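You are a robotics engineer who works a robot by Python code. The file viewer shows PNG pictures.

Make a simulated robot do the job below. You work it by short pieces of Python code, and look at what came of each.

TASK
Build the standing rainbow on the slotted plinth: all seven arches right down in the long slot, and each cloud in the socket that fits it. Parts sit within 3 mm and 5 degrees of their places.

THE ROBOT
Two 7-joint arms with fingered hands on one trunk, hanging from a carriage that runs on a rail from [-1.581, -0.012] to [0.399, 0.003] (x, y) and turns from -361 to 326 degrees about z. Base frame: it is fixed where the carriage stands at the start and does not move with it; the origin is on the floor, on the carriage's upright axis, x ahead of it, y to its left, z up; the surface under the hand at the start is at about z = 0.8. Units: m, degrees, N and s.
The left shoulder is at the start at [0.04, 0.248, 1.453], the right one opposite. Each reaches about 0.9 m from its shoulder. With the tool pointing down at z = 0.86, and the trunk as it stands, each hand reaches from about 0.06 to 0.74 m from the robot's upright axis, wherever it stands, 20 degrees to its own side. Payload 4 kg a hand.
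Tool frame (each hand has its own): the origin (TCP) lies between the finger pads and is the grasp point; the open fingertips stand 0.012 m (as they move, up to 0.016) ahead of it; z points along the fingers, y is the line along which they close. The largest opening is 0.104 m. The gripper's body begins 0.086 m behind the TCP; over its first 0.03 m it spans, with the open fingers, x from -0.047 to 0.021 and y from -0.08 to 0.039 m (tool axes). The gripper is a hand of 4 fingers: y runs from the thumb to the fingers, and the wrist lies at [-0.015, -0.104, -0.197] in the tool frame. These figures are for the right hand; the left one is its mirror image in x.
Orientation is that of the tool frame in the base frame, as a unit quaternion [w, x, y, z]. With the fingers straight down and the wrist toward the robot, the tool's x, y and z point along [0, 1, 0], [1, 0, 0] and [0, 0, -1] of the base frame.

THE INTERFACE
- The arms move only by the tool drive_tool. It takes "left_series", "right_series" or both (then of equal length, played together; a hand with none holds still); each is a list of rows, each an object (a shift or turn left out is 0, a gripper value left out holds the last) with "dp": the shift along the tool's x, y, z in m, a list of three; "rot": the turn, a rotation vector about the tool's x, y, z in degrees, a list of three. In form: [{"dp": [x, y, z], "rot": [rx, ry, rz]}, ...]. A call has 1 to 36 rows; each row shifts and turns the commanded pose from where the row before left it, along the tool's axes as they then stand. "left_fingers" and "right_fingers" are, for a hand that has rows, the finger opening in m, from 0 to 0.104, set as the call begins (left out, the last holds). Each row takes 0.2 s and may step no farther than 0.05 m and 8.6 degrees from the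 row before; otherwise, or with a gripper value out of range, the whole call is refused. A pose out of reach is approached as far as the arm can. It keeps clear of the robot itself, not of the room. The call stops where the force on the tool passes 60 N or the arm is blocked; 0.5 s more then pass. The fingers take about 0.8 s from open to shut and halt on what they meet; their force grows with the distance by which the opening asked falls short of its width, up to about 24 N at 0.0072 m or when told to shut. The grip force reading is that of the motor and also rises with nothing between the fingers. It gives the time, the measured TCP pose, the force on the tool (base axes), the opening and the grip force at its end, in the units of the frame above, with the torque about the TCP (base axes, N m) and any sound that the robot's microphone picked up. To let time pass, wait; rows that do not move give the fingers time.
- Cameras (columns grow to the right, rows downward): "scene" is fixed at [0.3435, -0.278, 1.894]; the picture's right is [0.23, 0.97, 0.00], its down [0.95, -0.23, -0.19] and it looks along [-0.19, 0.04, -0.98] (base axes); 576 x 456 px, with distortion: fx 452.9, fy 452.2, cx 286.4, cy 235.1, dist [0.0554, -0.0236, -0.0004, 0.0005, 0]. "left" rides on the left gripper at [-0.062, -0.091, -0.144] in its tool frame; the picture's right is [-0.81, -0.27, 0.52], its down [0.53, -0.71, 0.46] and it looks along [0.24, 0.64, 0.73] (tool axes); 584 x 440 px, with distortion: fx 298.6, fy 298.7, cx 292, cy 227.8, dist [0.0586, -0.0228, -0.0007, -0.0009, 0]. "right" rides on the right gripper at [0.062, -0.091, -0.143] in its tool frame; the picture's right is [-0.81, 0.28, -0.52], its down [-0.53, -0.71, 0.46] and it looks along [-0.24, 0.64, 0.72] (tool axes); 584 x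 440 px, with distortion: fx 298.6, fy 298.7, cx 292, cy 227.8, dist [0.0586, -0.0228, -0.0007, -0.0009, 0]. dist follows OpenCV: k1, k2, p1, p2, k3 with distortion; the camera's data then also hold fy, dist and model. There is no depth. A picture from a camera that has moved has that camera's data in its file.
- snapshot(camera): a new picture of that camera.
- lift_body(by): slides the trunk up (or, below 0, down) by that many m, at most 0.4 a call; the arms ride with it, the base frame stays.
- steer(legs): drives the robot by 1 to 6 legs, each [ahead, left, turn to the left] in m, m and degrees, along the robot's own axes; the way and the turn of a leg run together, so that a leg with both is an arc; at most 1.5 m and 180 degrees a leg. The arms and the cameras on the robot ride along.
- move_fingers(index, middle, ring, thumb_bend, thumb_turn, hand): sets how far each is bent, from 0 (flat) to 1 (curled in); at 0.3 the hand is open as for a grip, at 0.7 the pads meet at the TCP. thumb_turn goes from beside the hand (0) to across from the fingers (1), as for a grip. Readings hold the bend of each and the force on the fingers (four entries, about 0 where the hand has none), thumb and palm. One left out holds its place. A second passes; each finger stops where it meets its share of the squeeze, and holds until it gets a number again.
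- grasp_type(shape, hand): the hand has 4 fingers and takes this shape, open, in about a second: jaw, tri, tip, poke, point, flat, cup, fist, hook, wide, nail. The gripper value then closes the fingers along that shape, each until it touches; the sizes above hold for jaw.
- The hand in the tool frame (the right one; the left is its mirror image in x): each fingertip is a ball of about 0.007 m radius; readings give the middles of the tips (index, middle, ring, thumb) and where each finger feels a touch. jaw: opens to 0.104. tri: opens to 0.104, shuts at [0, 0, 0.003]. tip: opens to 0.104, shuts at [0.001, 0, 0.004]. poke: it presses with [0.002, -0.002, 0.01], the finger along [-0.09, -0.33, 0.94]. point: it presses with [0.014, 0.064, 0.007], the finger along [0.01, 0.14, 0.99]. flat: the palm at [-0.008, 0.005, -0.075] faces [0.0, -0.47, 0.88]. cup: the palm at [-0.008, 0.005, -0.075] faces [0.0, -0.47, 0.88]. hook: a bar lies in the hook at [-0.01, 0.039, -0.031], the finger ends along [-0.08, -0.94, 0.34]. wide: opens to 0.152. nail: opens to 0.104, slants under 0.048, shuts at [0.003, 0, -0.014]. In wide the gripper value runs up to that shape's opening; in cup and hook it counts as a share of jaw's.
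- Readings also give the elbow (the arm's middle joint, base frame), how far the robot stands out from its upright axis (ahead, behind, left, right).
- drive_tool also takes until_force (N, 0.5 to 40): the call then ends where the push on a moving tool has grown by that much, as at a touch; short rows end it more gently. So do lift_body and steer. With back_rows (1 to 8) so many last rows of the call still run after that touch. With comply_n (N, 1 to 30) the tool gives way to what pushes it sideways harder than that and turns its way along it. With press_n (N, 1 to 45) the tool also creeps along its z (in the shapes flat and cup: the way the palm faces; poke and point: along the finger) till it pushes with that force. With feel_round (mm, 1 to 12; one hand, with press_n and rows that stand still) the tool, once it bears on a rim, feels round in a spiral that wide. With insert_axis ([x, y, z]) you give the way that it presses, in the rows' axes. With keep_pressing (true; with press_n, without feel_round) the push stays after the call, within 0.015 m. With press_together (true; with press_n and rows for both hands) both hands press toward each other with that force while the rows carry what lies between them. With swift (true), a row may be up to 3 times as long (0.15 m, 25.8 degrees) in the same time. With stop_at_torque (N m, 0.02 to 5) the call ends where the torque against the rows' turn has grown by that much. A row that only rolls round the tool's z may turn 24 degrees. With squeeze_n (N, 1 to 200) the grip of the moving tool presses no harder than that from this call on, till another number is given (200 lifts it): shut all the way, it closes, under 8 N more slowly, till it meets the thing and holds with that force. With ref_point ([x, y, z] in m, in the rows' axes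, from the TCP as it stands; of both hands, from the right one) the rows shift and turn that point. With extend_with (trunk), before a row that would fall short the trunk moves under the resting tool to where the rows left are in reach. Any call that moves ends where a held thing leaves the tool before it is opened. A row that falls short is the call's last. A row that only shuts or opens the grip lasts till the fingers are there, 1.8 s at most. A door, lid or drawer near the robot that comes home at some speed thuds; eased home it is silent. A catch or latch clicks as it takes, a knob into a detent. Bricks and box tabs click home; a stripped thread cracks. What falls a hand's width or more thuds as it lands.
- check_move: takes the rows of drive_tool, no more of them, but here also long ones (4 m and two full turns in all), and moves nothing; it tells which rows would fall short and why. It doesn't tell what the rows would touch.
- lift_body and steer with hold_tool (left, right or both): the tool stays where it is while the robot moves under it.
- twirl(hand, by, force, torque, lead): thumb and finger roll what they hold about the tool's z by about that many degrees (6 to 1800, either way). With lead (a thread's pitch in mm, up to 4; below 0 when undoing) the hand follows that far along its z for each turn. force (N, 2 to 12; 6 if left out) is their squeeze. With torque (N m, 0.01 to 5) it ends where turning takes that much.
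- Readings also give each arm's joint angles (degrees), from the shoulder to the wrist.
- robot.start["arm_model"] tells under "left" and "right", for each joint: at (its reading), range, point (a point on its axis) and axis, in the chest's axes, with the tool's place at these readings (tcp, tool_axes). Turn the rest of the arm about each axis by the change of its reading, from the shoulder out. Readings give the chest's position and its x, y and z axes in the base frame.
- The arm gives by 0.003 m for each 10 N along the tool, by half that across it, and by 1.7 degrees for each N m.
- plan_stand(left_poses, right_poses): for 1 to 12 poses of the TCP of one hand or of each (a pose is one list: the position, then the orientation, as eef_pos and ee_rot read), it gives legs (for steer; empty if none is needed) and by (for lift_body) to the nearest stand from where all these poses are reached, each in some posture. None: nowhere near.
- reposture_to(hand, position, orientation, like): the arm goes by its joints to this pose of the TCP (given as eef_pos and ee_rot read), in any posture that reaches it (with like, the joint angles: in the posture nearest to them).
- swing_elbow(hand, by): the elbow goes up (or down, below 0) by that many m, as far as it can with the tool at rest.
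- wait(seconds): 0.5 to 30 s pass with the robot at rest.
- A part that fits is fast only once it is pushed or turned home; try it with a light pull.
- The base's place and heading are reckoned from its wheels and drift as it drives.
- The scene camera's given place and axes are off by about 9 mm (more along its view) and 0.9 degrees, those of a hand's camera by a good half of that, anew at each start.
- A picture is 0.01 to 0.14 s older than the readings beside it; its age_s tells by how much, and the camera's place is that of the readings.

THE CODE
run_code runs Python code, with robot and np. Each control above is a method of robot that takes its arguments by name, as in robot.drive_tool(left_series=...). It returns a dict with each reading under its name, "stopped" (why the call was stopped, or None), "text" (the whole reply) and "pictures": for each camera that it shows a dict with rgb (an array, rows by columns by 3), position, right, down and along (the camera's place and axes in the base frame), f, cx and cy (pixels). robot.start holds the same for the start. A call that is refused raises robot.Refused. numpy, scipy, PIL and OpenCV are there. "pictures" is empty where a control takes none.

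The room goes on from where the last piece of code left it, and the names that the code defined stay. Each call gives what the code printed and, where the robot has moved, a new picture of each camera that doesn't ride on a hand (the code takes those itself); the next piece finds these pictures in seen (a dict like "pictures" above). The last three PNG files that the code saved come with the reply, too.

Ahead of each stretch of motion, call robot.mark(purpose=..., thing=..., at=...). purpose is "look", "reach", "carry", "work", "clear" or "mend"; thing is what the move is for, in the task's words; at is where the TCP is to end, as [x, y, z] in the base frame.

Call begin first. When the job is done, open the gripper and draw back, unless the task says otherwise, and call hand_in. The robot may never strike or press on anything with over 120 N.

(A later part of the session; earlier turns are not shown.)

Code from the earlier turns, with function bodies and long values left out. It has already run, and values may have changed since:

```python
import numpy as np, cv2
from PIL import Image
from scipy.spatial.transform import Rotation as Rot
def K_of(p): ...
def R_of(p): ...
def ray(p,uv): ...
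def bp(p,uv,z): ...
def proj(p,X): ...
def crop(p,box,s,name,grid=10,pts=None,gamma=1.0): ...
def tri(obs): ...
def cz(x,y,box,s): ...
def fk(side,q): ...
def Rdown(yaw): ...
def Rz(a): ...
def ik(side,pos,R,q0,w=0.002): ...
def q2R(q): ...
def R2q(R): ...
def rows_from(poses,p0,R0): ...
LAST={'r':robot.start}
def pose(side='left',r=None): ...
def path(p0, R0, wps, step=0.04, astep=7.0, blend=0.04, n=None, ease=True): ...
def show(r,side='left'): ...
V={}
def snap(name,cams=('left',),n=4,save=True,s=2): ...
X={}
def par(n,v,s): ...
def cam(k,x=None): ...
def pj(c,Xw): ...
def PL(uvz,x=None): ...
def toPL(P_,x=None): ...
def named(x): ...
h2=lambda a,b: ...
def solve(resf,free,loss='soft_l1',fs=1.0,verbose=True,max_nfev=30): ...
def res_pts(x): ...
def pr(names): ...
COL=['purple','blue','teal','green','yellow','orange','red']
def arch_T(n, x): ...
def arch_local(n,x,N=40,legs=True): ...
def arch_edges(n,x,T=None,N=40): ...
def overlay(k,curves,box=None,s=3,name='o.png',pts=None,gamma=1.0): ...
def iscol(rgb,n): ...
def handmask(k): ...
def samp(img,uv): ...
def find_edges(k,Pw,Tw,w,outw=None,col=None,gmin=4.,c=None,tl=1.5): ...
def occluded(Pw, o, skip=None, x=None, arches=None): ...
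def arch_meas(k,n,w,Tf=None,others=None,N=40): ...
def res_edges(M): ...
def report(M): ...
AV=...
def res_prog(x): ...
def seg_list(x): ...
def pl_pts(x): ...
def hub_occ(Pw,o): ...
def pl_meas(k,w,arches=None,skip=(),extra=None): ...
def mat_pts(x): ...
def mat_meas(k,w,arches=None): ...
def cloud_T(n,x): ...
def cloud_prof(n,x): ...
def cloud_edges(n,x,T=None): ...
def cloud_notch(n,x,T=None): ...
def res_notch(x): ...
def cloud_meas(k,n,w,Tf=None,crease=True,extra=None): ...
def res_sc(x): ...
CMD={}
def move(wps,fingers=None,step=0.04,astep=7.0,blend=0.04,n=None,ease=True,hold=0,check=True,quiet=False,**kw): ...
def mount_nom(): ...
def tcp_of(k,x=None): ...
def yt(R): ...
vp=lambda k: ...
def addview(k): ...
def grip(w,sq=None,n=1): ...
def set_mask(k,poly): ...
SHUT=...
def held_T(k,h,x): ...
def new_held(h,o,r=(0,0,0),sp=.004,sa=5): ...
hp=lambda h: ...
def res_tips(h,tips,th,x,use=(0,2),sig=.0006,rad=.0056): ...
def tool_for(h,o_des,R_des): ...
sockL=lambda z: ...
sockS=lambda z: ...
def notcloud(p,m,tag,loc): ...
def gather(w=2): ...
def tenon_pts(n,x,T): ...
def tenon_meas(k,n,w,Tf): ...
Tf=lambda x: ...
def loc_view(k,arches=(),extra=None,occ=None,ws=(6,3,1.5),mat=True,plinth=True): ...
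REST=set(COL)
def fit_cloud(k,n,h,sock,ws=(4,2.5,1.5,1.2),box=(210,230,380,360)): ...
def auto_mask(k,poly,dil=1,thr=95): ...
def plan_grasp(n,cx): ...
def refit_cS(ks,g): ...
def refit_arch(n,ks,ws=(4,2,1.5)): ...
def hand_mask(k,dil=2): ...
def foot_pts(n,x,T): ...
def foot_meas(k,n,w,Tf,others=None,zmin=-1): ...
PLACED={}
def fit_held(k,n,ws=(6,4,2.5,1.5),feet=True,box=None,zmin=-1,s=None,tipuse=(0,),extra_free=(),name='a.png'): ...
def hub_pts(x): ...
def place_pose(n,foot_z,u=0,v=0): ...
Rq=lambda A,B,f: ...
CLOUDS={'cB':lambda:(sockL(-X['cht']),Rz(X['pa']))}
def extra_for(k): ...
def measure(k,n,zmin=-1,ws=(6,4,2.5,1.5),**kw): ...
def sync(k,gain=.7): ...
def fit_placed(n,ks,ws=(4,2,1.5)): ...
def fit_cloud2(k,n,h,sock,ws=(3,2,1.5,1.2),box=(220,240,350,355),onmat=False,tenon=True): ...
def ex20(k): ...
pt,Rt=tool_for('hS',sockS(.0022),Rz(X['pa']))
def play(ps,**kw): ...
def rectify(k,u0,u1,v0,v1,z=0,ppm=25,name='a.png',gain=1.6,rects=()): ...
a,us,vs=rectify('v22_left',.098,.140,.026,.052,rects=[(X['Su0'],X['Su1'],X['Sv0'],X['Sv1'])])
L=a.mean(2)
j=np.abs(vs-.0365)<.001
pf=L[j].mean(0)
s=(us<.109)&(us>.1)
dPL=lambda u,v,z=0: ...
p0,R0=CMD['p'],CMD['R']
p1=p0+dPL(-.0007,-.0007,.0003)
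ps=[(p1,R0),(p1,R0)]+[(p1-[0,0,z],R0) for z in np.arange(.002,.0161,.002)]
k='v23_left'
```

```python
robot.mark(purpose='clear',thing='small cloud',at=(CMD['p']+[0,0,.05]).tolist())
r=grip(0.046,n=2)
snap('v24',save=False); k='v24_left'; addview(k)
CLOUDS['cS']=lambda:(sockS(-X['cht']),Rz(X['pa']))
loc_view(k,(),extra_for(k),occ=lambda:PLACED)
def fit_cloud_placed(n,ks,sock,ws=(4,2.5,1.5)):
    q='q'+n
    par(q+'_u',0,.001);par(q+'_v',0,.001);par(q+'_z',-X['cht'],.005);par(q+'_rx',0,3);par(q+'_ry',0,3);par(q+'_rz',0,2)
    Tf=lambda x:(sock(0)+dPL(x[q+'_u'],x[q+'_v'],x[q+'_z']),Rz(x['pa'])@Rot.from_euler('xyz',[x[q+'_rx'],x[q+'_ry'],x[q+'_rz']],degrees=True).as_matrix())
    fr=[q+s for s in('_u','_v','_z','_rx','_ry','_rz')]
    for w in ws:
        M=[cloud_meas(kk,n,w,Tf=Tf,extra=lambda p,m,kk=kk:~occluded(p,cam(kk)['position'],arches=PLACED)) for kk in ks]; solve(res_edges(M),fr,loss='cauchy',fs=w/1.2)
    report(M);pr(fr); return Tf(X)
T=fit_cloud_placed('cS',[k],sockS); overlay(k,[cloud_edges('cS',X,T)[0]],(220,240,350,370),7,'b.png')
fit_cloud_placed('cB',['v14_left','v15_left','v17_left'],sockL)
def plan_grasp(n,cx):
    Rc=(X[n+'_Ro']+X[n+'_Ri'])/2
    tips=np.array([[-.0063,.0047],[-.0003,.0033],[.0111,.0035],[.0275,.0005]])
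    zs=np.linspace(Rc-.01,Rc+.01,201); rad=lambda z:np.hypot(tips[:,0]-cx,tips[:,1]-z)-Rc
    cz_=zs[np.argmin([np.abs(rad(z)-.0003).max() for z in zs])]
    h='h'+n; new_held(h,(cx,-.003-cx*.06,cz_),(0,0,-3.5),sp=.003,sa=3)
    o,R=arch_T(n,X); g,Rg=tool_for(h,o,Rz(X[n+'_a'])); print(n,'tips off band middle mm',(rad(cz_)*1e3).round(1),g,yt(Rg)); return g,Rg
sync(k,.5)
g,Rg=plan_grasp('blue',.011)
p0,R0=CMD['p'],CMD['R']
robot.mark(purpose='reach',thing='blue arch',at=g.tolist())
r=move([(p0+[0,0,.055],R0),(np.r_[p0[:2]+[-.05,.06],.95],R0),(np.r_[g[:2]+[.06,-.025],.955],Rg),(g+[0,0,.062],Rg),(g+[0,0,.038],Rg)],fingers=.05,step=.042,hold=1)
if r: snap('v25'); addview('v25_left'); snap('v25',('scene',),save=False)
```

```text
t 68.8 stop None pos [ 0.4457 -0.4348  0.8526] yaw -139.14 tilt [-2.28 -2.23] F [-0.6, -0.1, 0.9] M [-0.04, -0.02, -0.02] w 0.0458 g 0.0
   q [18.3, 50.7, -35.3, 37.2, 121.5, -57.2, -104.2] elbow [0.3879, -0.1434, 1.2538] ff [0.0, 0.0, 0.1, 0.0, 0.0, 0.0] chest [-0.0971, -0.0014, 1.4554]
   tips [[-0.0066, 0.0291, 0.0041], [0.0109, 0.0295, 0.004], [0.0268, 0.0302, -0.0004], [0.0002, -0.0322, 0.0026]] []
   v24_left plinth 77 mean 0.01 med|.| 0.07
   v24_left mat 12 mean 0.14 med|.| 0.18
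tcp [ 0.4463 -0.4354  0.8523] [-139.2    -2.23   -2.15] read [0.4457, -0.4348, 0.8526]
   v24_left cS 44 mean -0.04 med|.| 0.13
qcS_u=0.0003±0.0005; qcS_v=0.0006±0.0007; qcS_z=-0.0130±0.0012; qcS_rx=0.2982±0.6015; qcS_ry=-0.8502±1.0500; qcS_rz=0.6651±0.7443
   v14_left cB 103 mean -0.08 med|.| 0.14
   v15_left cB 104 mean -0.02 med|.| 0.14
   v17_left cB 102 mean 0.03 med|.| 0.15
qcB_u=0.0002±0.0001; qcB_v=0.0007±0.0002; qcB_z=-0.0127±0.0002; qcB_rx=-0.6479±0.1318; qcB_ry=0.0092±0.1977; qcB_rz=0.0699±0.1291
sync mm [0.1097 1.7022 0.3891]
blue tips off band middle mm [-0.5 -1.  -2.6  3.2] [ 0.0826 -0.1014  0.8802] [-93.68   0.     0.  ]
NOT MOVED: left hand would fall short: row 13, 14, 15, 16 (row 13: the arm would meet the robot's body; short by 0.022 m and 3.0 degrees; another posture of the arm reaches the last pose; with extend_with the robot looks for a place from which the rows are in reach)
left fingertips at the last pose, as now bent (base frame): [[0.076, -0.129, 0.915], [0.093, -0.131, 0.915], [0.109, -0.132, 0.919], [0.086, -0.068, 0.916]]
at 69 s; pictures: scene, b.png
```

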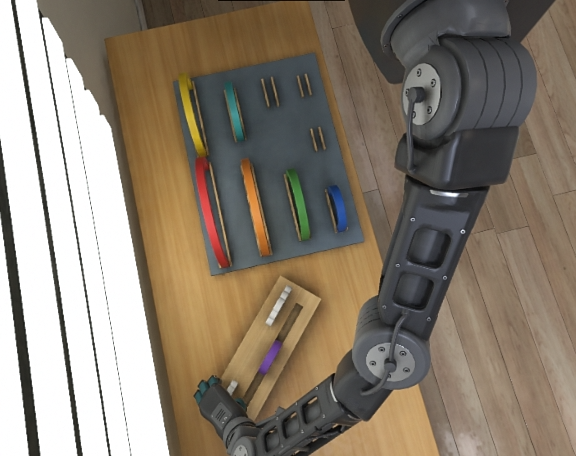

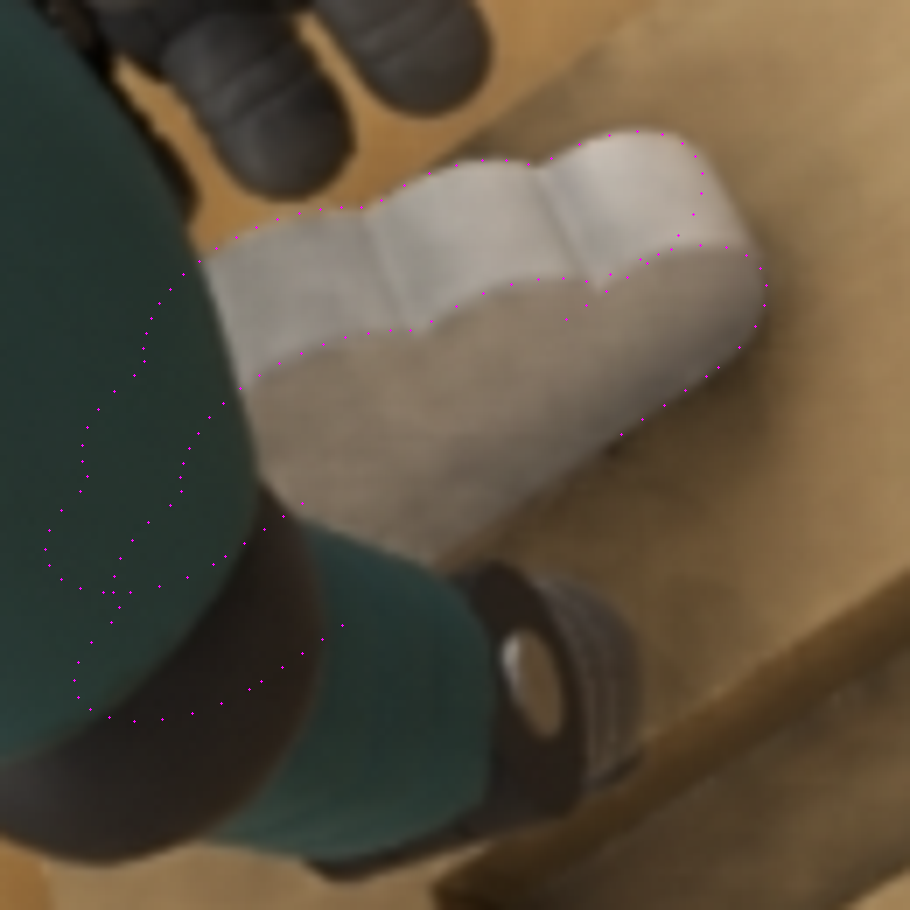

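```python
def chk(wps,p0,R0,dz=0,**kw):
    wps=[(np.array(p)-[0,0,dz],R) for p,R in wps]
    c=robot.check_move(left_series=rows_from(path(p0,R0,wps,**kw),p0,R0)); return c['text'].split('\n')[0]
for dz in(.09,.11,.13):
    w1=[(np.r_[g[:2]+[.06,-.025],.95],Rg),(g+[0,0,.062],Rg),(g+[0,0,.038],Rg),(g,Rg)]
    print(dz,chk(w1,p0,R0,dz,step=.042))
    pt,Rt=place_pose('blue',-.013)
    w2=w1+[(g+[0,0,.05],Rg),(np.r_[g[:2]+[.1,-.02],.985],Rg),(np.r_[pt[:2],.985],Rt),(pt,Rt)]
    print(dz,chk(w2,p0,R0,dz,step=.048,astep=8))
```

```text
0.09 every row is in reach
0.09 every row is in reach
0.11 every row is in reach
0.11 every row is in reach
0.13 every row is in reach
0.13 every row is in reach
at 69 s; pictures: scene
```

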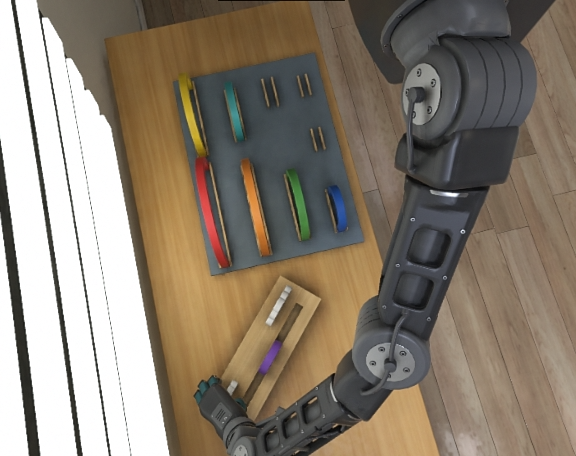

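```python
robot.mark(purpose='clear',thing='small cloud',at=(CMD['p']+[0,0,.1]).tolist())
z0=LAST['r']['chest position'][2]
r=robot.lift_body(by=0.10); LAST['r']=r; show(r)
CMD['p']=CMD['p']+[0,0,r['chest position'][2]-z0]; print(CMD['p'])
p0,R0=CMD['p'],CMD['R']
robot.mark(purpose='reach',thing='blue arch',at=g.tolist())
r=move([(np.r_[g[:2]+[.06,-.025],.952],Rg),(g+[0,0,.062],Rg),(g+[0,0,.038],Rg)],fingers=.05,step=.042,hold=1)
if r: snap('v25'); addview('v25_left'); snap('v25',('scene',),save=False)
```

```text
t 70.6 stop None pos [ 0.445  -0.4363  0.9521] yaw -139.14 tilt [-2.28 -2.23] F [-0.7, -0.1, 0.0] M [0.0, -0.02, 0.0] w 0.0458 g 0.2
   q [18.3, 50.4, -34.6, 36.8, 120.8, -57.5, -104.2] elbow [0.3881, -0.1451, 1.3527] ff [0.0, 0.0, 0.1, 0.0, 0.0, 0.0] chest [-0.0974, 0.0002, 1.5558]
[ 0.4463 -0.4362  0.9525]
t 73.9 stop None pos [ 0.0812 -0.1006  0.9175] yaw -93.78 tilt [-0.36 -0.33] F [-0.2, 0.3, 0.2] M [-0.01, -0.03, -0.05] w 0.0496 g 0.1
   q [-41.5, 40.8, -46.8, 108.2, 120.9, 45.3, -85.1] elbow [0.3483, 0.1058, 1.3471] ff [0.0, 0.0, 0.0, 0.1, 0.0, 0.0] chest [-0.0975, 0.0002, 1.5558]
   rows 16 err mm [-1.4  0.8 -0.7] ["left joints allow a turn about the tool's z of: [110.0, -110.0]"]
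at 74 s; pictures: scene, v25_left.png
```

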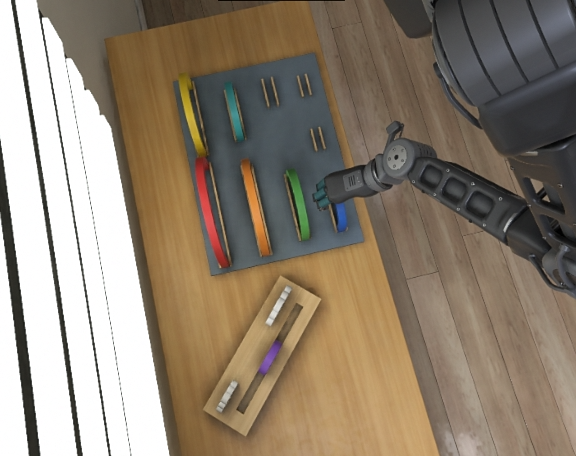

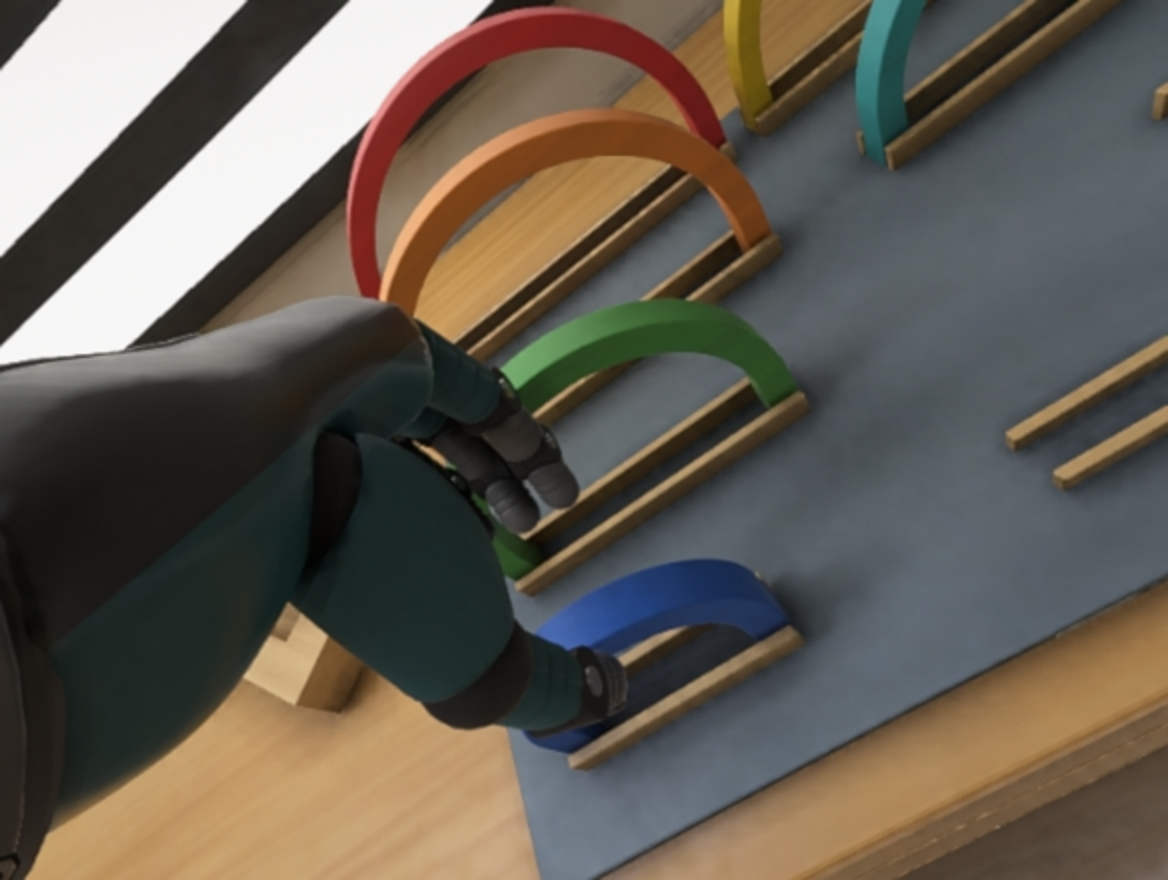

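```python
def pick(k,n,cx,see):
    loc_view(k,see,plinth=False)
    o=np.array([X[n+'_x'],X[n+'_y']]); refit_arch(n,[k]+[kk for kk in AV if n in AV[kk] and kk!='v2_scene']+['v6_scene'])
    M=arch_meas(k,n,2); e=np.median(np.abs(res_edges([M])(X)*M['sig'])); print('fit in this view',len(M['m']),e)
    if len(M['m'])<20 or e>.6: print('LOOK AGAIN'); return None
    sync(k,.75)
    g,Rg=plan_grasp(n,cx)
    r=move([(g+[0,0,.02],Rg),(g,Rg)],step=.015,blend=.012)
    p=pose()[0]
    if r['stopped'] or np.abs(p-g).max()>.004: print('OFF'); return None
    r=grip(0.0,12,n=5); REST.discard(n); return r
r=pick('v25_left','blue',.011,('green','orange','red','teal'))
if r:
    snap('v26',save=False); k='v26_left'; addview(k); hand_mask(k); loc_view(k,('green','orange','red','teal'),plinth=False)
    T=fit_held(k,'blue',feet=False); print(T[0],Rot.from_matrix(T[1]).as_euler('xyz',degrees=True))
```

```text
v25_left green 37 mean -0.19 med|.| 0.30
   v25_left orange 34 mean -0.22 med|.| 0.36
   v25_left red 50 mean 0.14 med|.| 0.37
   v25_left teal 19 mean -0.11 med|.| 0.18
   v25_left mat 26 mean 0.14 med|.| 0.17
tcp [ 0.0812 -0.1002  0.9166] [-94.    -0.3   -0.22] read [0.0812, -0.1006, 0.9175]
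   v25_left blue 40 mean -0.09 med|.| 0.18
   v1_left blue 75 mean -0.14 med|.| 0.29
   v6_scene blue 76 mean 0.02 med|.| 0.14
blue shift [ 0.0009 -0.0001 -0.3245 -0.1847]
fit in this view 40 0.17590969055634753
sync mm [-1.0201  0.9583 -1.4113]
blue tips off band middle mm [-0.5 -1.  -2.6  3.2] [ 0.0835 -0.1013  0.8802] [-94.   0.   0.]
t 75.2 stop None pos [ 0.0848 -0.1006  0.8821] yaw -93.78 tilt [ 0.22 -0.24] F [-0.3, -0.2, 0.0] M [0.03, -0.04, 0.03] w 0.0496 g 0.2
   q [-38.6, 37.6, -47.2, 100.4, 118.7, 42.0, -81.8] elbow [0.3332, 0.1021, 1.3325] ff [0.1, 0.0, 0.0, 0.0, 0.1, 0.1] chest [-0.0975, 0.0002, 1.5558]
   rows 5 err mm [1.3 0.7 1.9] ["left joints allow a turn about the tool's z of: [110.0, -110.0]"]
t 77.6 stop None pos [ 0.0848 -0.1003  0.8824] yaw -93.90 tilt [ 0.22 -0.24] F [0.1, 0.7, 0.6] M [0.02, -0.03, -0.02] w 0.0114 g 11.9
   q [-38.6, 37.7, -47.2, 100.5, 118.8, 42.0, -82.0] elbow [0.3332, 0.1021, 1.3325] ff [5.6, 4.5, 2.5, 0.0, 13.0, 0.0] chest [-0.0974, 0.0002, 1.5558]
   tips [[-0.0057, 0.0144, 0.0047], [0.0115, 0.014, 0.0039], [0.0281, 0.0118, 0.0005], [-0.0002, -0.0147, 0.0031]] []
   v26_left green 39 mean -0.21 med|.| 0.32
   v26_left orange 38 mean -0.03 med|.| 0.36
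   v26_left red 28 mean 0.20 med|.| 0.41
   v26_left teal 5 mean -0.26 med|.| 0.66
   v26_left mat 25 mean 0.57 med|.| 0.71
tcp [ 0.0848 -0.0998  0.8812] [-94.06   0.22  -0.15] read [0.0848, -0.1003, 0.8824]
   v26_left blue 61 mean 0.03 med|.| 0.11
hblue_x=0.0096±0.0003; hblue_y=-0.0015±0.0004; hblue_z=0.0486±0.0005; hblue_rx=1.9085±0.6138; hblue_ry=-0.0625±2.9977; hblue_rz=-4.0800±0.2755
tips resid mm [-1.0163 -0.6174 -1.1804]
feet in plinth frame mm [[-413.44, 67.41, -25.84], [-344.44, 2.95, -26.04]] centre u -378.94 euler [ 2.1411  0.1261 43.047 ]
[ 0.0944 -0.0988  0.8326] [2.1411 0.1261 0.017 ]
at 78 s; pictures: scene, a.png
```

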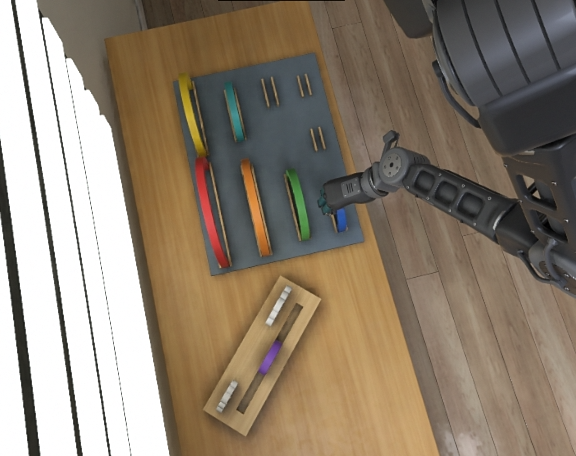

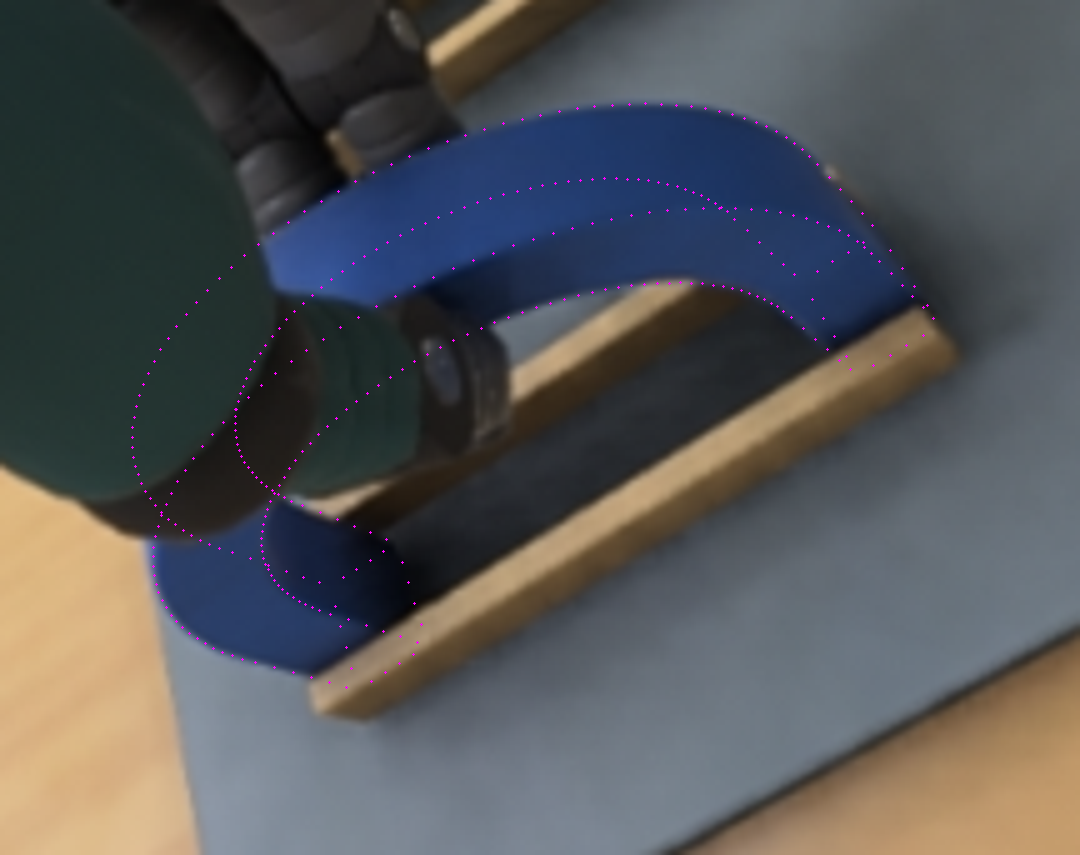

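```python
sync('v26_left',.5)
def hover_z(n):
    i=COL.index(n); return X['hubz']+X[COL[i-1]+'_Ro']
pt,Rt=place_pose('blue',hover_z('blue')-.008); print(pt,yt(Rt))
p0,R0=CMD['p'],CMD['R']
robot.mark(purpose='carry',thing='blue arch',at=place_pose('blue',-.013)[0].tolist())
r=move([(p0+[0,0,.06],R0),(np.array([.2,-.125,.99]),Rq(R0,Rt,.2)),(np.r_[pt[:2]+[-.02,.03],.995],Rt),(pt+[0,0,.022],Rt),(pt,Rt)],step=.04,blend=.03,hold=1)
if r:
    snap('v27'); addview('v27_left'); T=measure('v27_left','blue')
```

```text
sync mm [1.0486 1.366  0.6032]
[ 0.3888 -0.3234  0.9528] [-137.11   -1.9     0.13]
t 81.5 stop None pos [ 0.3892 -0.3231  0.9528] yaw -137.04 tilt [-1.97  0.36] F [0.3, -0.1, 0.2] M [-0.01, -0.01, 0.02] w 0.0116 g 11.9
   q [-1.2, 74.1, -54.8, 77.2, -15.9, 26.5, 59.0] elbow [0.4555, -0.0675, 1.4426] ff [5.5, 4.4, 2.4, 0.0, 12.6, 0.1] chest [-0.0974, -0.0008, 1.5572]
   rows 16 err mm [0.4 0.3 0. ] ["left joints allow a turn about the tool's z of: [240.0, -300.0]"]
   v27_left orange 8 mean -0.27 med|.| 0.29
   v27_left red 32 mean 0.03 med|.| 0.18
   v27_left plinth 140 mean 0.02 med|.| 0.10
   v27_left mat 28 mean 0.05 med|.| 0.24
tcp [ 0.3894 -0.3223  0.953 ] [-136.96   -1.92    0.34] read [0.3892, -0.3231, 0.9528]
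   v27_left blue 44 mean 0.05 med|.| 0.07
   v27_left blue feet 19 mean 0.02 med|.| 0.09
hblue_x=0.0098±0.0002; hblue_y=-0.0003±0.0002; hblue_z=0.0489±0.0004; hblue_rx=-1.2584±0.2525; hblue_ry=0.5818±0.3912; hblue_rz=-7.7116±0.1765
tips resid mm [-0.7795 -0.6994 -0.6776]
feet in plinth frame mm [[-46.77, 4.74, 45.2], [47.44, -1.53, 46.15]] centre u 0.34 euler [-3.2438 -0.5752  3.8097]
at 81 s; pictures: scene, v27_left.png, a.png
```

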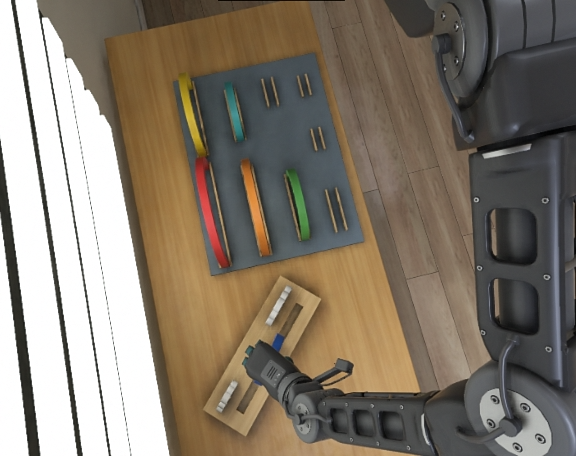

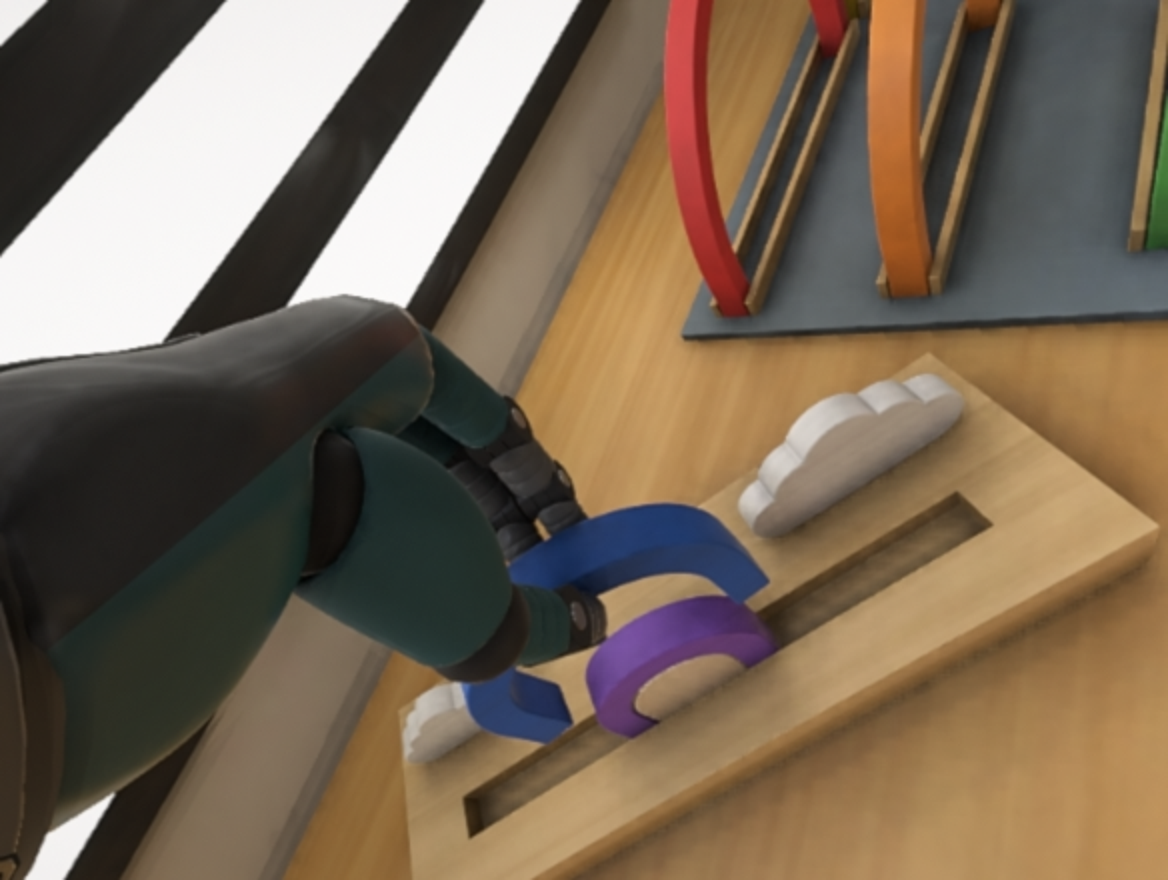

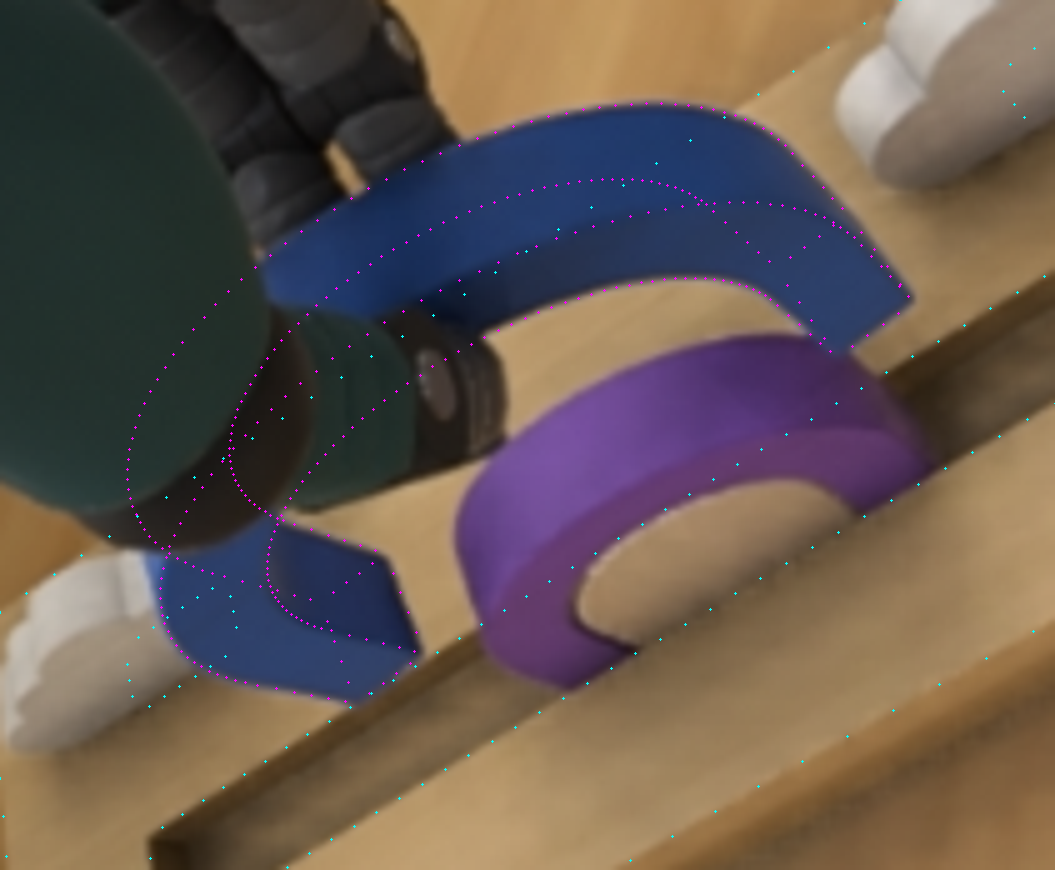

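```python
fit_placed('purple',['v27_left','v20_left','v25_scene'])
sync('v27_left',.8)
def stage(n,z,name,u=0,v=0,zmin=-1,step=.006):
    pt,Rt=place_pose(n,z,u,v)
    r=move([(pt,Rt)],step=step,astep=1.5,until_force=4,hold=0)
    snap(name,save=False); addview(name+'_left'); return measure(name+'_left',n,ws=(3,2,1.5),zmin=zmin)
T=stage('blue',.022,'v28')
```

```text
v27_left purple 93 mean 0.07 med|.| 0.09
   v20_left purple 59 mean 0.02 med|.| 0.07
   v25_scene purple 120 mean -0.08 med|.| 0.24
qpurple_u=0.0002±0.0001; qpurple_v=-0.0004±0.0001; qpurple_z=0.0162±0.0002; qpurple_rx=0.5154±0.2360; qpurple_ry=0.0377±1.9995; qpurple_rz=-0.5409±0.1425
sync mm [0.4542 1.0525 0.2439]
t 83.1 stop None pos [ 0.3878 -0.326   0.9312] yaw -140.84 tilt [ 1.36 -1.15] F [0.3, -0.2, -0.5] M [0.01, 0.01, 0.03] w 0.0116 g 12.9
   q [6.9, 70.1, -61.4, 71.3, -26.8, 29.4, 66.4] elbow [0.4465, -0.0844, 1.4223] ff [5.6, 4.4, 2.4, 0.0, 12.6, 0.0] chest [-0.0974, -0.0009, 1.5572]
   rows 6 err mm [-0.7 -1.7  1.6] ["left joints allow a turn about the tool's z of: [240.0, -280.0]"]
   v28_left orange 6 mean -0.08 med|.| 0.19
   v28_left red 26 mean 0.00 med|.| 0.22
   v28_left plinth 132 mean 0.00 med|.| 0.07
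   v28_left mat 27 mean -0.01 med|.| 0.12
tcp [ 0.3889 -0.3255  0.9307] [-140.79    1.26   -0.92] read [0.3878, -0.326, 0.9312]
   v28_left blue 54 mean -0.05 med|.| 0.16
   v28_left blue feet 15 mean -0.03 med|.| 0.12
hblue_x=0.0101±0.0002; hblue_y=-0.0002±0.0002; hblue_z=0.0492±0.0004; hblue_rx=-0.6679±0.2673; hblue_ry=0.1801±0.6592; hblue_rz=-7.5012±0.1865
tips resid mm [-1.3133 -1.2724 -1.3007]
feet in plinth frame mm [[-46.34, 0.06, 23.3], [48.08, 0.46, 22.29]] centre u 0.87 euler [ 0.6956  0.6098 -0.2452]
at 83 s; pictures: scene, a.png
```

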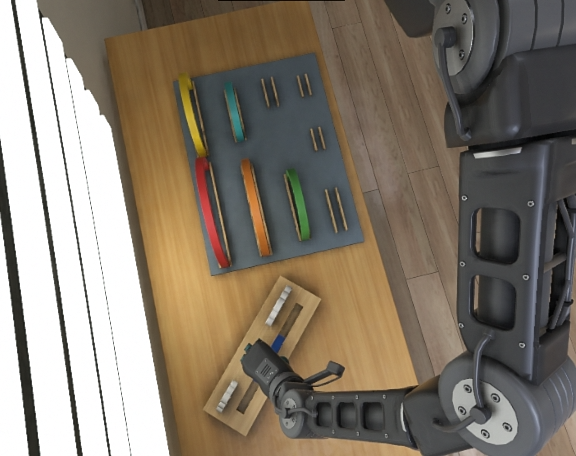

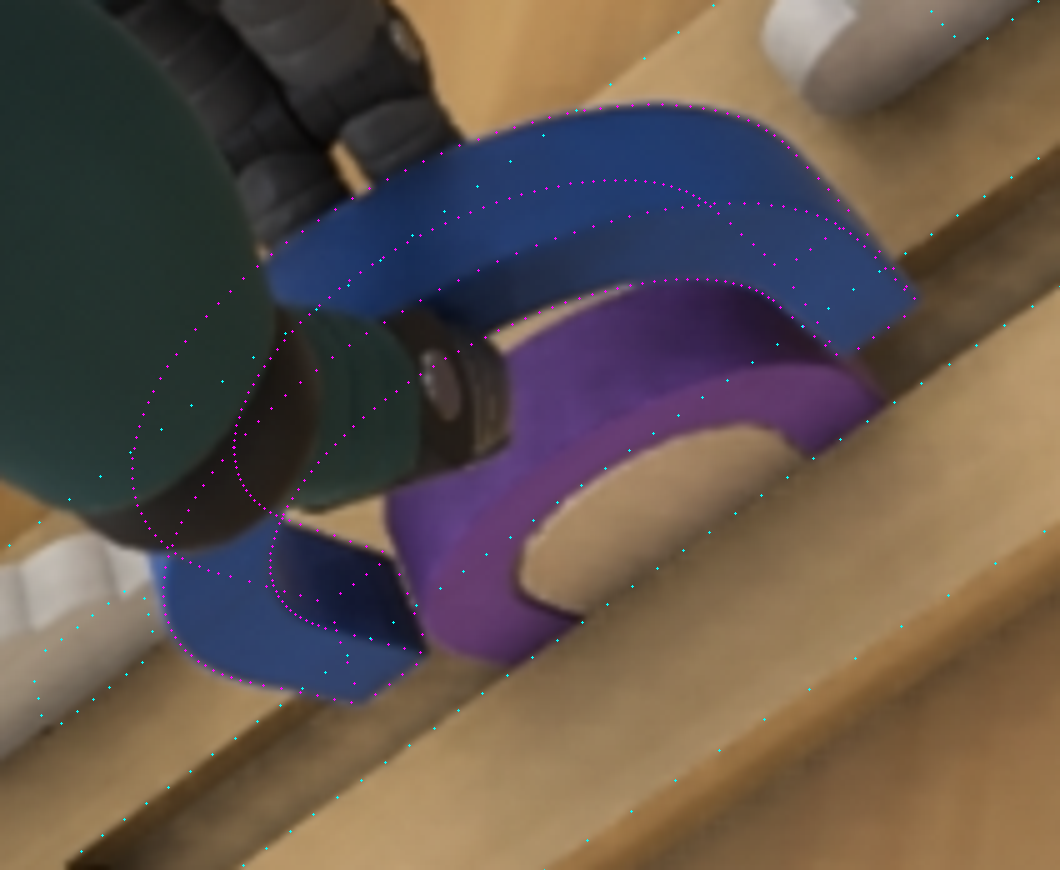

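```python
def insert(n,kprev,name,u=0,v=0,z0=.010,f=4):
    sync(kprev,1.0)
    pt,Rt=place_pose(n,z0,u,v)
    r=move([(pt,Rt),(pt-[0,0,z0+.0175],Rt)],step=.003,astep=1,blend=0,ease=False,until_force=f)
    snap(name,save=False); addview(name+'_left'); return measure(name+'_left',n,ws=(3,2,1.5),zmin=X['pz']+.002)
T=insert('blue','v28_left','v29',u=.0002,v=-.0002)
```

```text
sync mm [ 0.5729 -0.744   0.7101]
t 86.5 stop stopped in row 14 (left hand): the force on the tool changed by as much as was asked; the commanded pose now lies on the row's line, as far along as the tool got pos [ 0.3885 -0.3234  0.8953] yaw -140.82 tilt [ 0.47 -0.35] F [-1.2, 0.2, 0.5] M [-0.01, 0.0, -0.01] w 0.0129 g 12.0
   q [6.5, 63.1, -59.8, 61.9, -25.6, 32.2, 60.8] elbow [0.4265, -0.0888, 1.3884] ff [5.3, 4.8, 2.8, 0.0, 12.5, 0.0] chest [-0.0974, -0.0008, 1.5572]
   rows 14 err mm [-0.2  0.   5. ] ["left joints allow a turn about the tool's z of: [240.0, -270.0]", "stopped in row 14 (left hand): the force on the tool changed by as much as was asked; the commanded pose now lies on the row's line, as far along as the tool got"]
   v29_left orange 6 mean -0.21 med|.| 0.20
   v29_left red 20 mean 0.02 med|.| 0.23
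   v29_left plinth 129 mean 0.01 med|.| 0.08
   v29_left mat 25 mean 0.04 med|.| 0.15
tcp [ 0.3897 -0.3238  0.8951] [-140.78    0.52   -0.34] read [0.3885, -0.3234, 0.8953]
   v29_left blue 56 mean 0.04 med|.| 0.08
   v29_left blue feet 3 mean 0.02 med|.| 0.02
hblue_x=0.0104±0.0004; hblue_y=0.0001±0.0005; hblue_z=0.0485±0.0005; hblue_rx=-1.5919±0.5339; hblue_ry=-0.1129±2.3864; hblue_rz=-8.0217±0.2837
tips resid mm [-0.9497 -0.9477 -0.8698]
feet in plinth frame mm [[-46.04, 0.61, -11.57], [48.38, 0.15, -12.37]] centre u 1.17 euler [-1.0209  0.4852  0.2782]
at 86 s; pictures: scene, a.png
```

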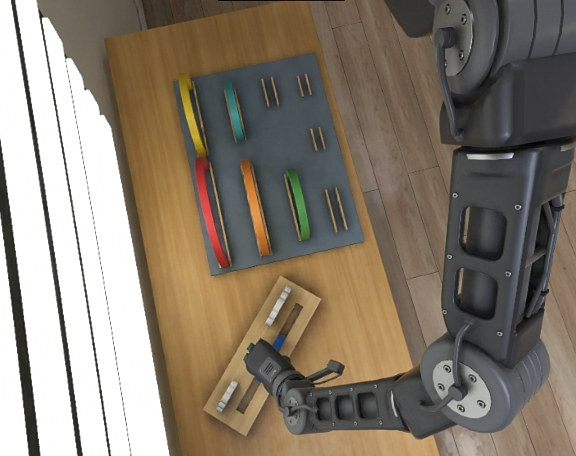

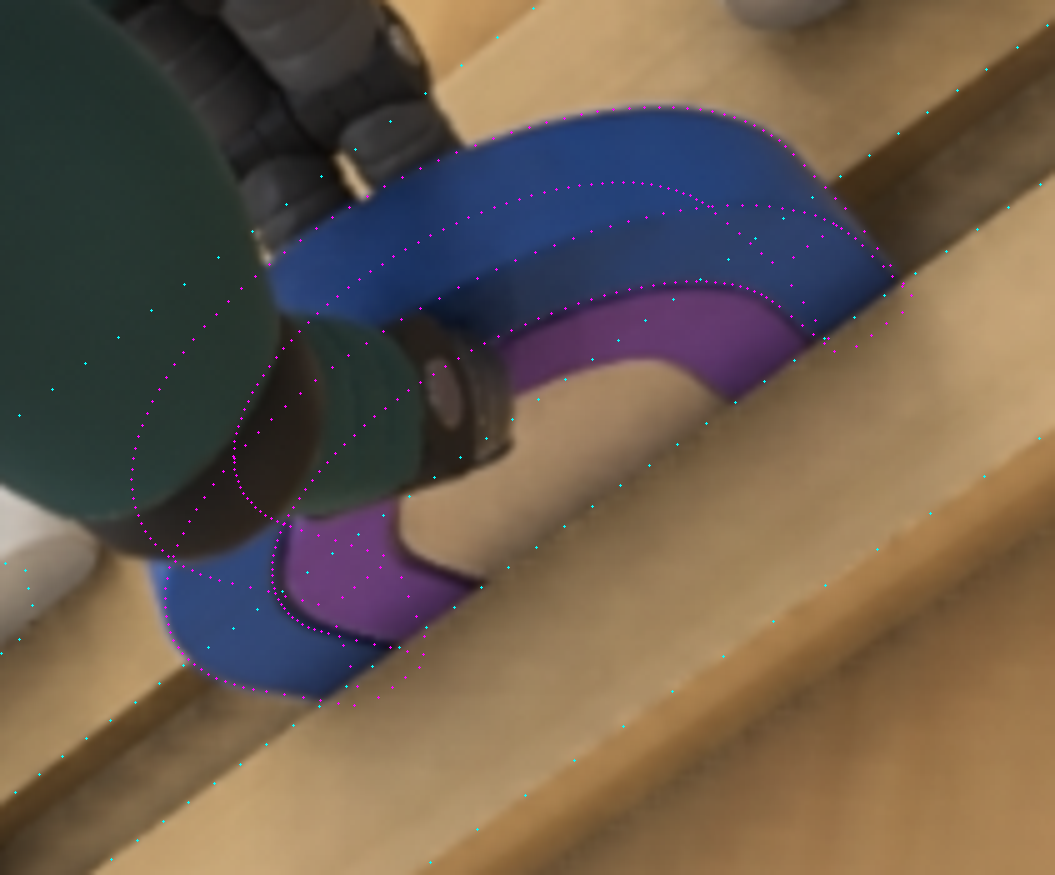

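```python
def release(n,name):
    robot.mark(purpose='clear',thing=n+' arch',at=(CMD['p']+[0,0,.05]).tolist())
    r=grip(0.05,n=2)
    snap(name,save=False); k=name+'_left'; addview(k)
    PLACED[n]=(PL([0,0,X['hubz']+.001])[0],Rz(X['pa']))
    loc_view(k,[a for a in('orange','red') if a in REST],extra_for(k),occ=lambda:PLACED)
    fit_placed(n,[k]); sync(k,.5)
release('blue','v30')
g,Rg=plan_grasp('teal',.009)
p0,R0=CMD['p'],CMD['R']
robot.mark(purpose='reach',thing='teal arch',at=g.tolist())
r=move([(p0+[0,0,.05],R0),(np.r_[p0[:2]+[-.09,.02],1.0],R0),(np.array([.05,-.28,1.005]),Rq(R0,Rg,.7)),(np.r_[g[:2]+[.07,0],1.0],Rg),(g+[0,0,.07],Rg),(g+[0,0,.04],Rg)],fingers=.05,step=.042,hold=1)
if r: snap('v31'); addview('v31_left'); snap('v31',('scene',),save=False)
```

```text
t 88.0 stop None pos [ 0.3885 -0.3234  0.8952] yaw -140.78 tilt [ 0.47 -0.35] F [0.3, -0.4, -0.8] M [-0.02, -0.03, 0.02] w 0.0498 g 0.1
   q [6.5, 63.1, -59.8, 61.8, -25.6, 32.3, 60.8] elbow [0.4265, -0.0888, 1.3884] ff [0.0, 0.0, 0.0, 0.1, 0.0, 0.1] chest [-0.0974, -0.0008, 1.5572]
   tips [[-0.0059, 0.0316, 0.0039], [0.0102, 0.0324, 0.003], [0.0278, 0.032, -0.0001], [-0.0002, -0.0324, 0.0027]] []
   v30_left orange 6 mean -0.17 med|.| 0.15
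   v30_left red 20 mean 0.02 med|.| 0.24
   v30_left plinth 121 mean 0.01 med|.| 0.09
   v30_left mat 25 mean 0.05 med|.| 0.15
tcp [ 0.3898 -0.3238  0.895 ] [-140.77    0.48   -0.36] read [0.3885, -0.3234, 0.8952]
   v30_left blue 40 mean 0.01 med|.| 0.07
qblue_u=0.0012±0.0006; qblue_v=0.0005±0.0010; qblue_z=0.0155±0.0012; qblue_rx=0.0233±1.4312; qblue_ry=-0.0034±2.0000; qblue_rz=-0.1044±0.5879
sync mm [ 1.2695 -0.361  -0.3009]
teal tips off band middle mm [-1.8 -1.6 -2.5  3.1] [-0.2173 -0.29    0.8959] [-94.06   0.     0.  ]
t 92.9 stop None pos [-0.2172 -0.2942  0.9324] yaw -93.78 tilt [-0.34  0.24] F [0.8, 0.3, 0.0] M [0.02, 0.01, 0.0] w 0.0498 g 0.0
   q [26.3, 2.5, -98.5, 76.6, -11.9, -74.7, 99.5] elbow [0.1299, -0.1885, 1.2651] ff [0.0, 0.1, 0.0, 0.0, 0.0, 0.0] chest [-0.0973, -0.001, 1.5582]
   rows 20 err mm [ 0.1 -4.2 -3.5] ["left joints allow a turn about the tool's z of: [100.0, -30.0]"]
at 93 s; pictures: scene, v31_left.png
```

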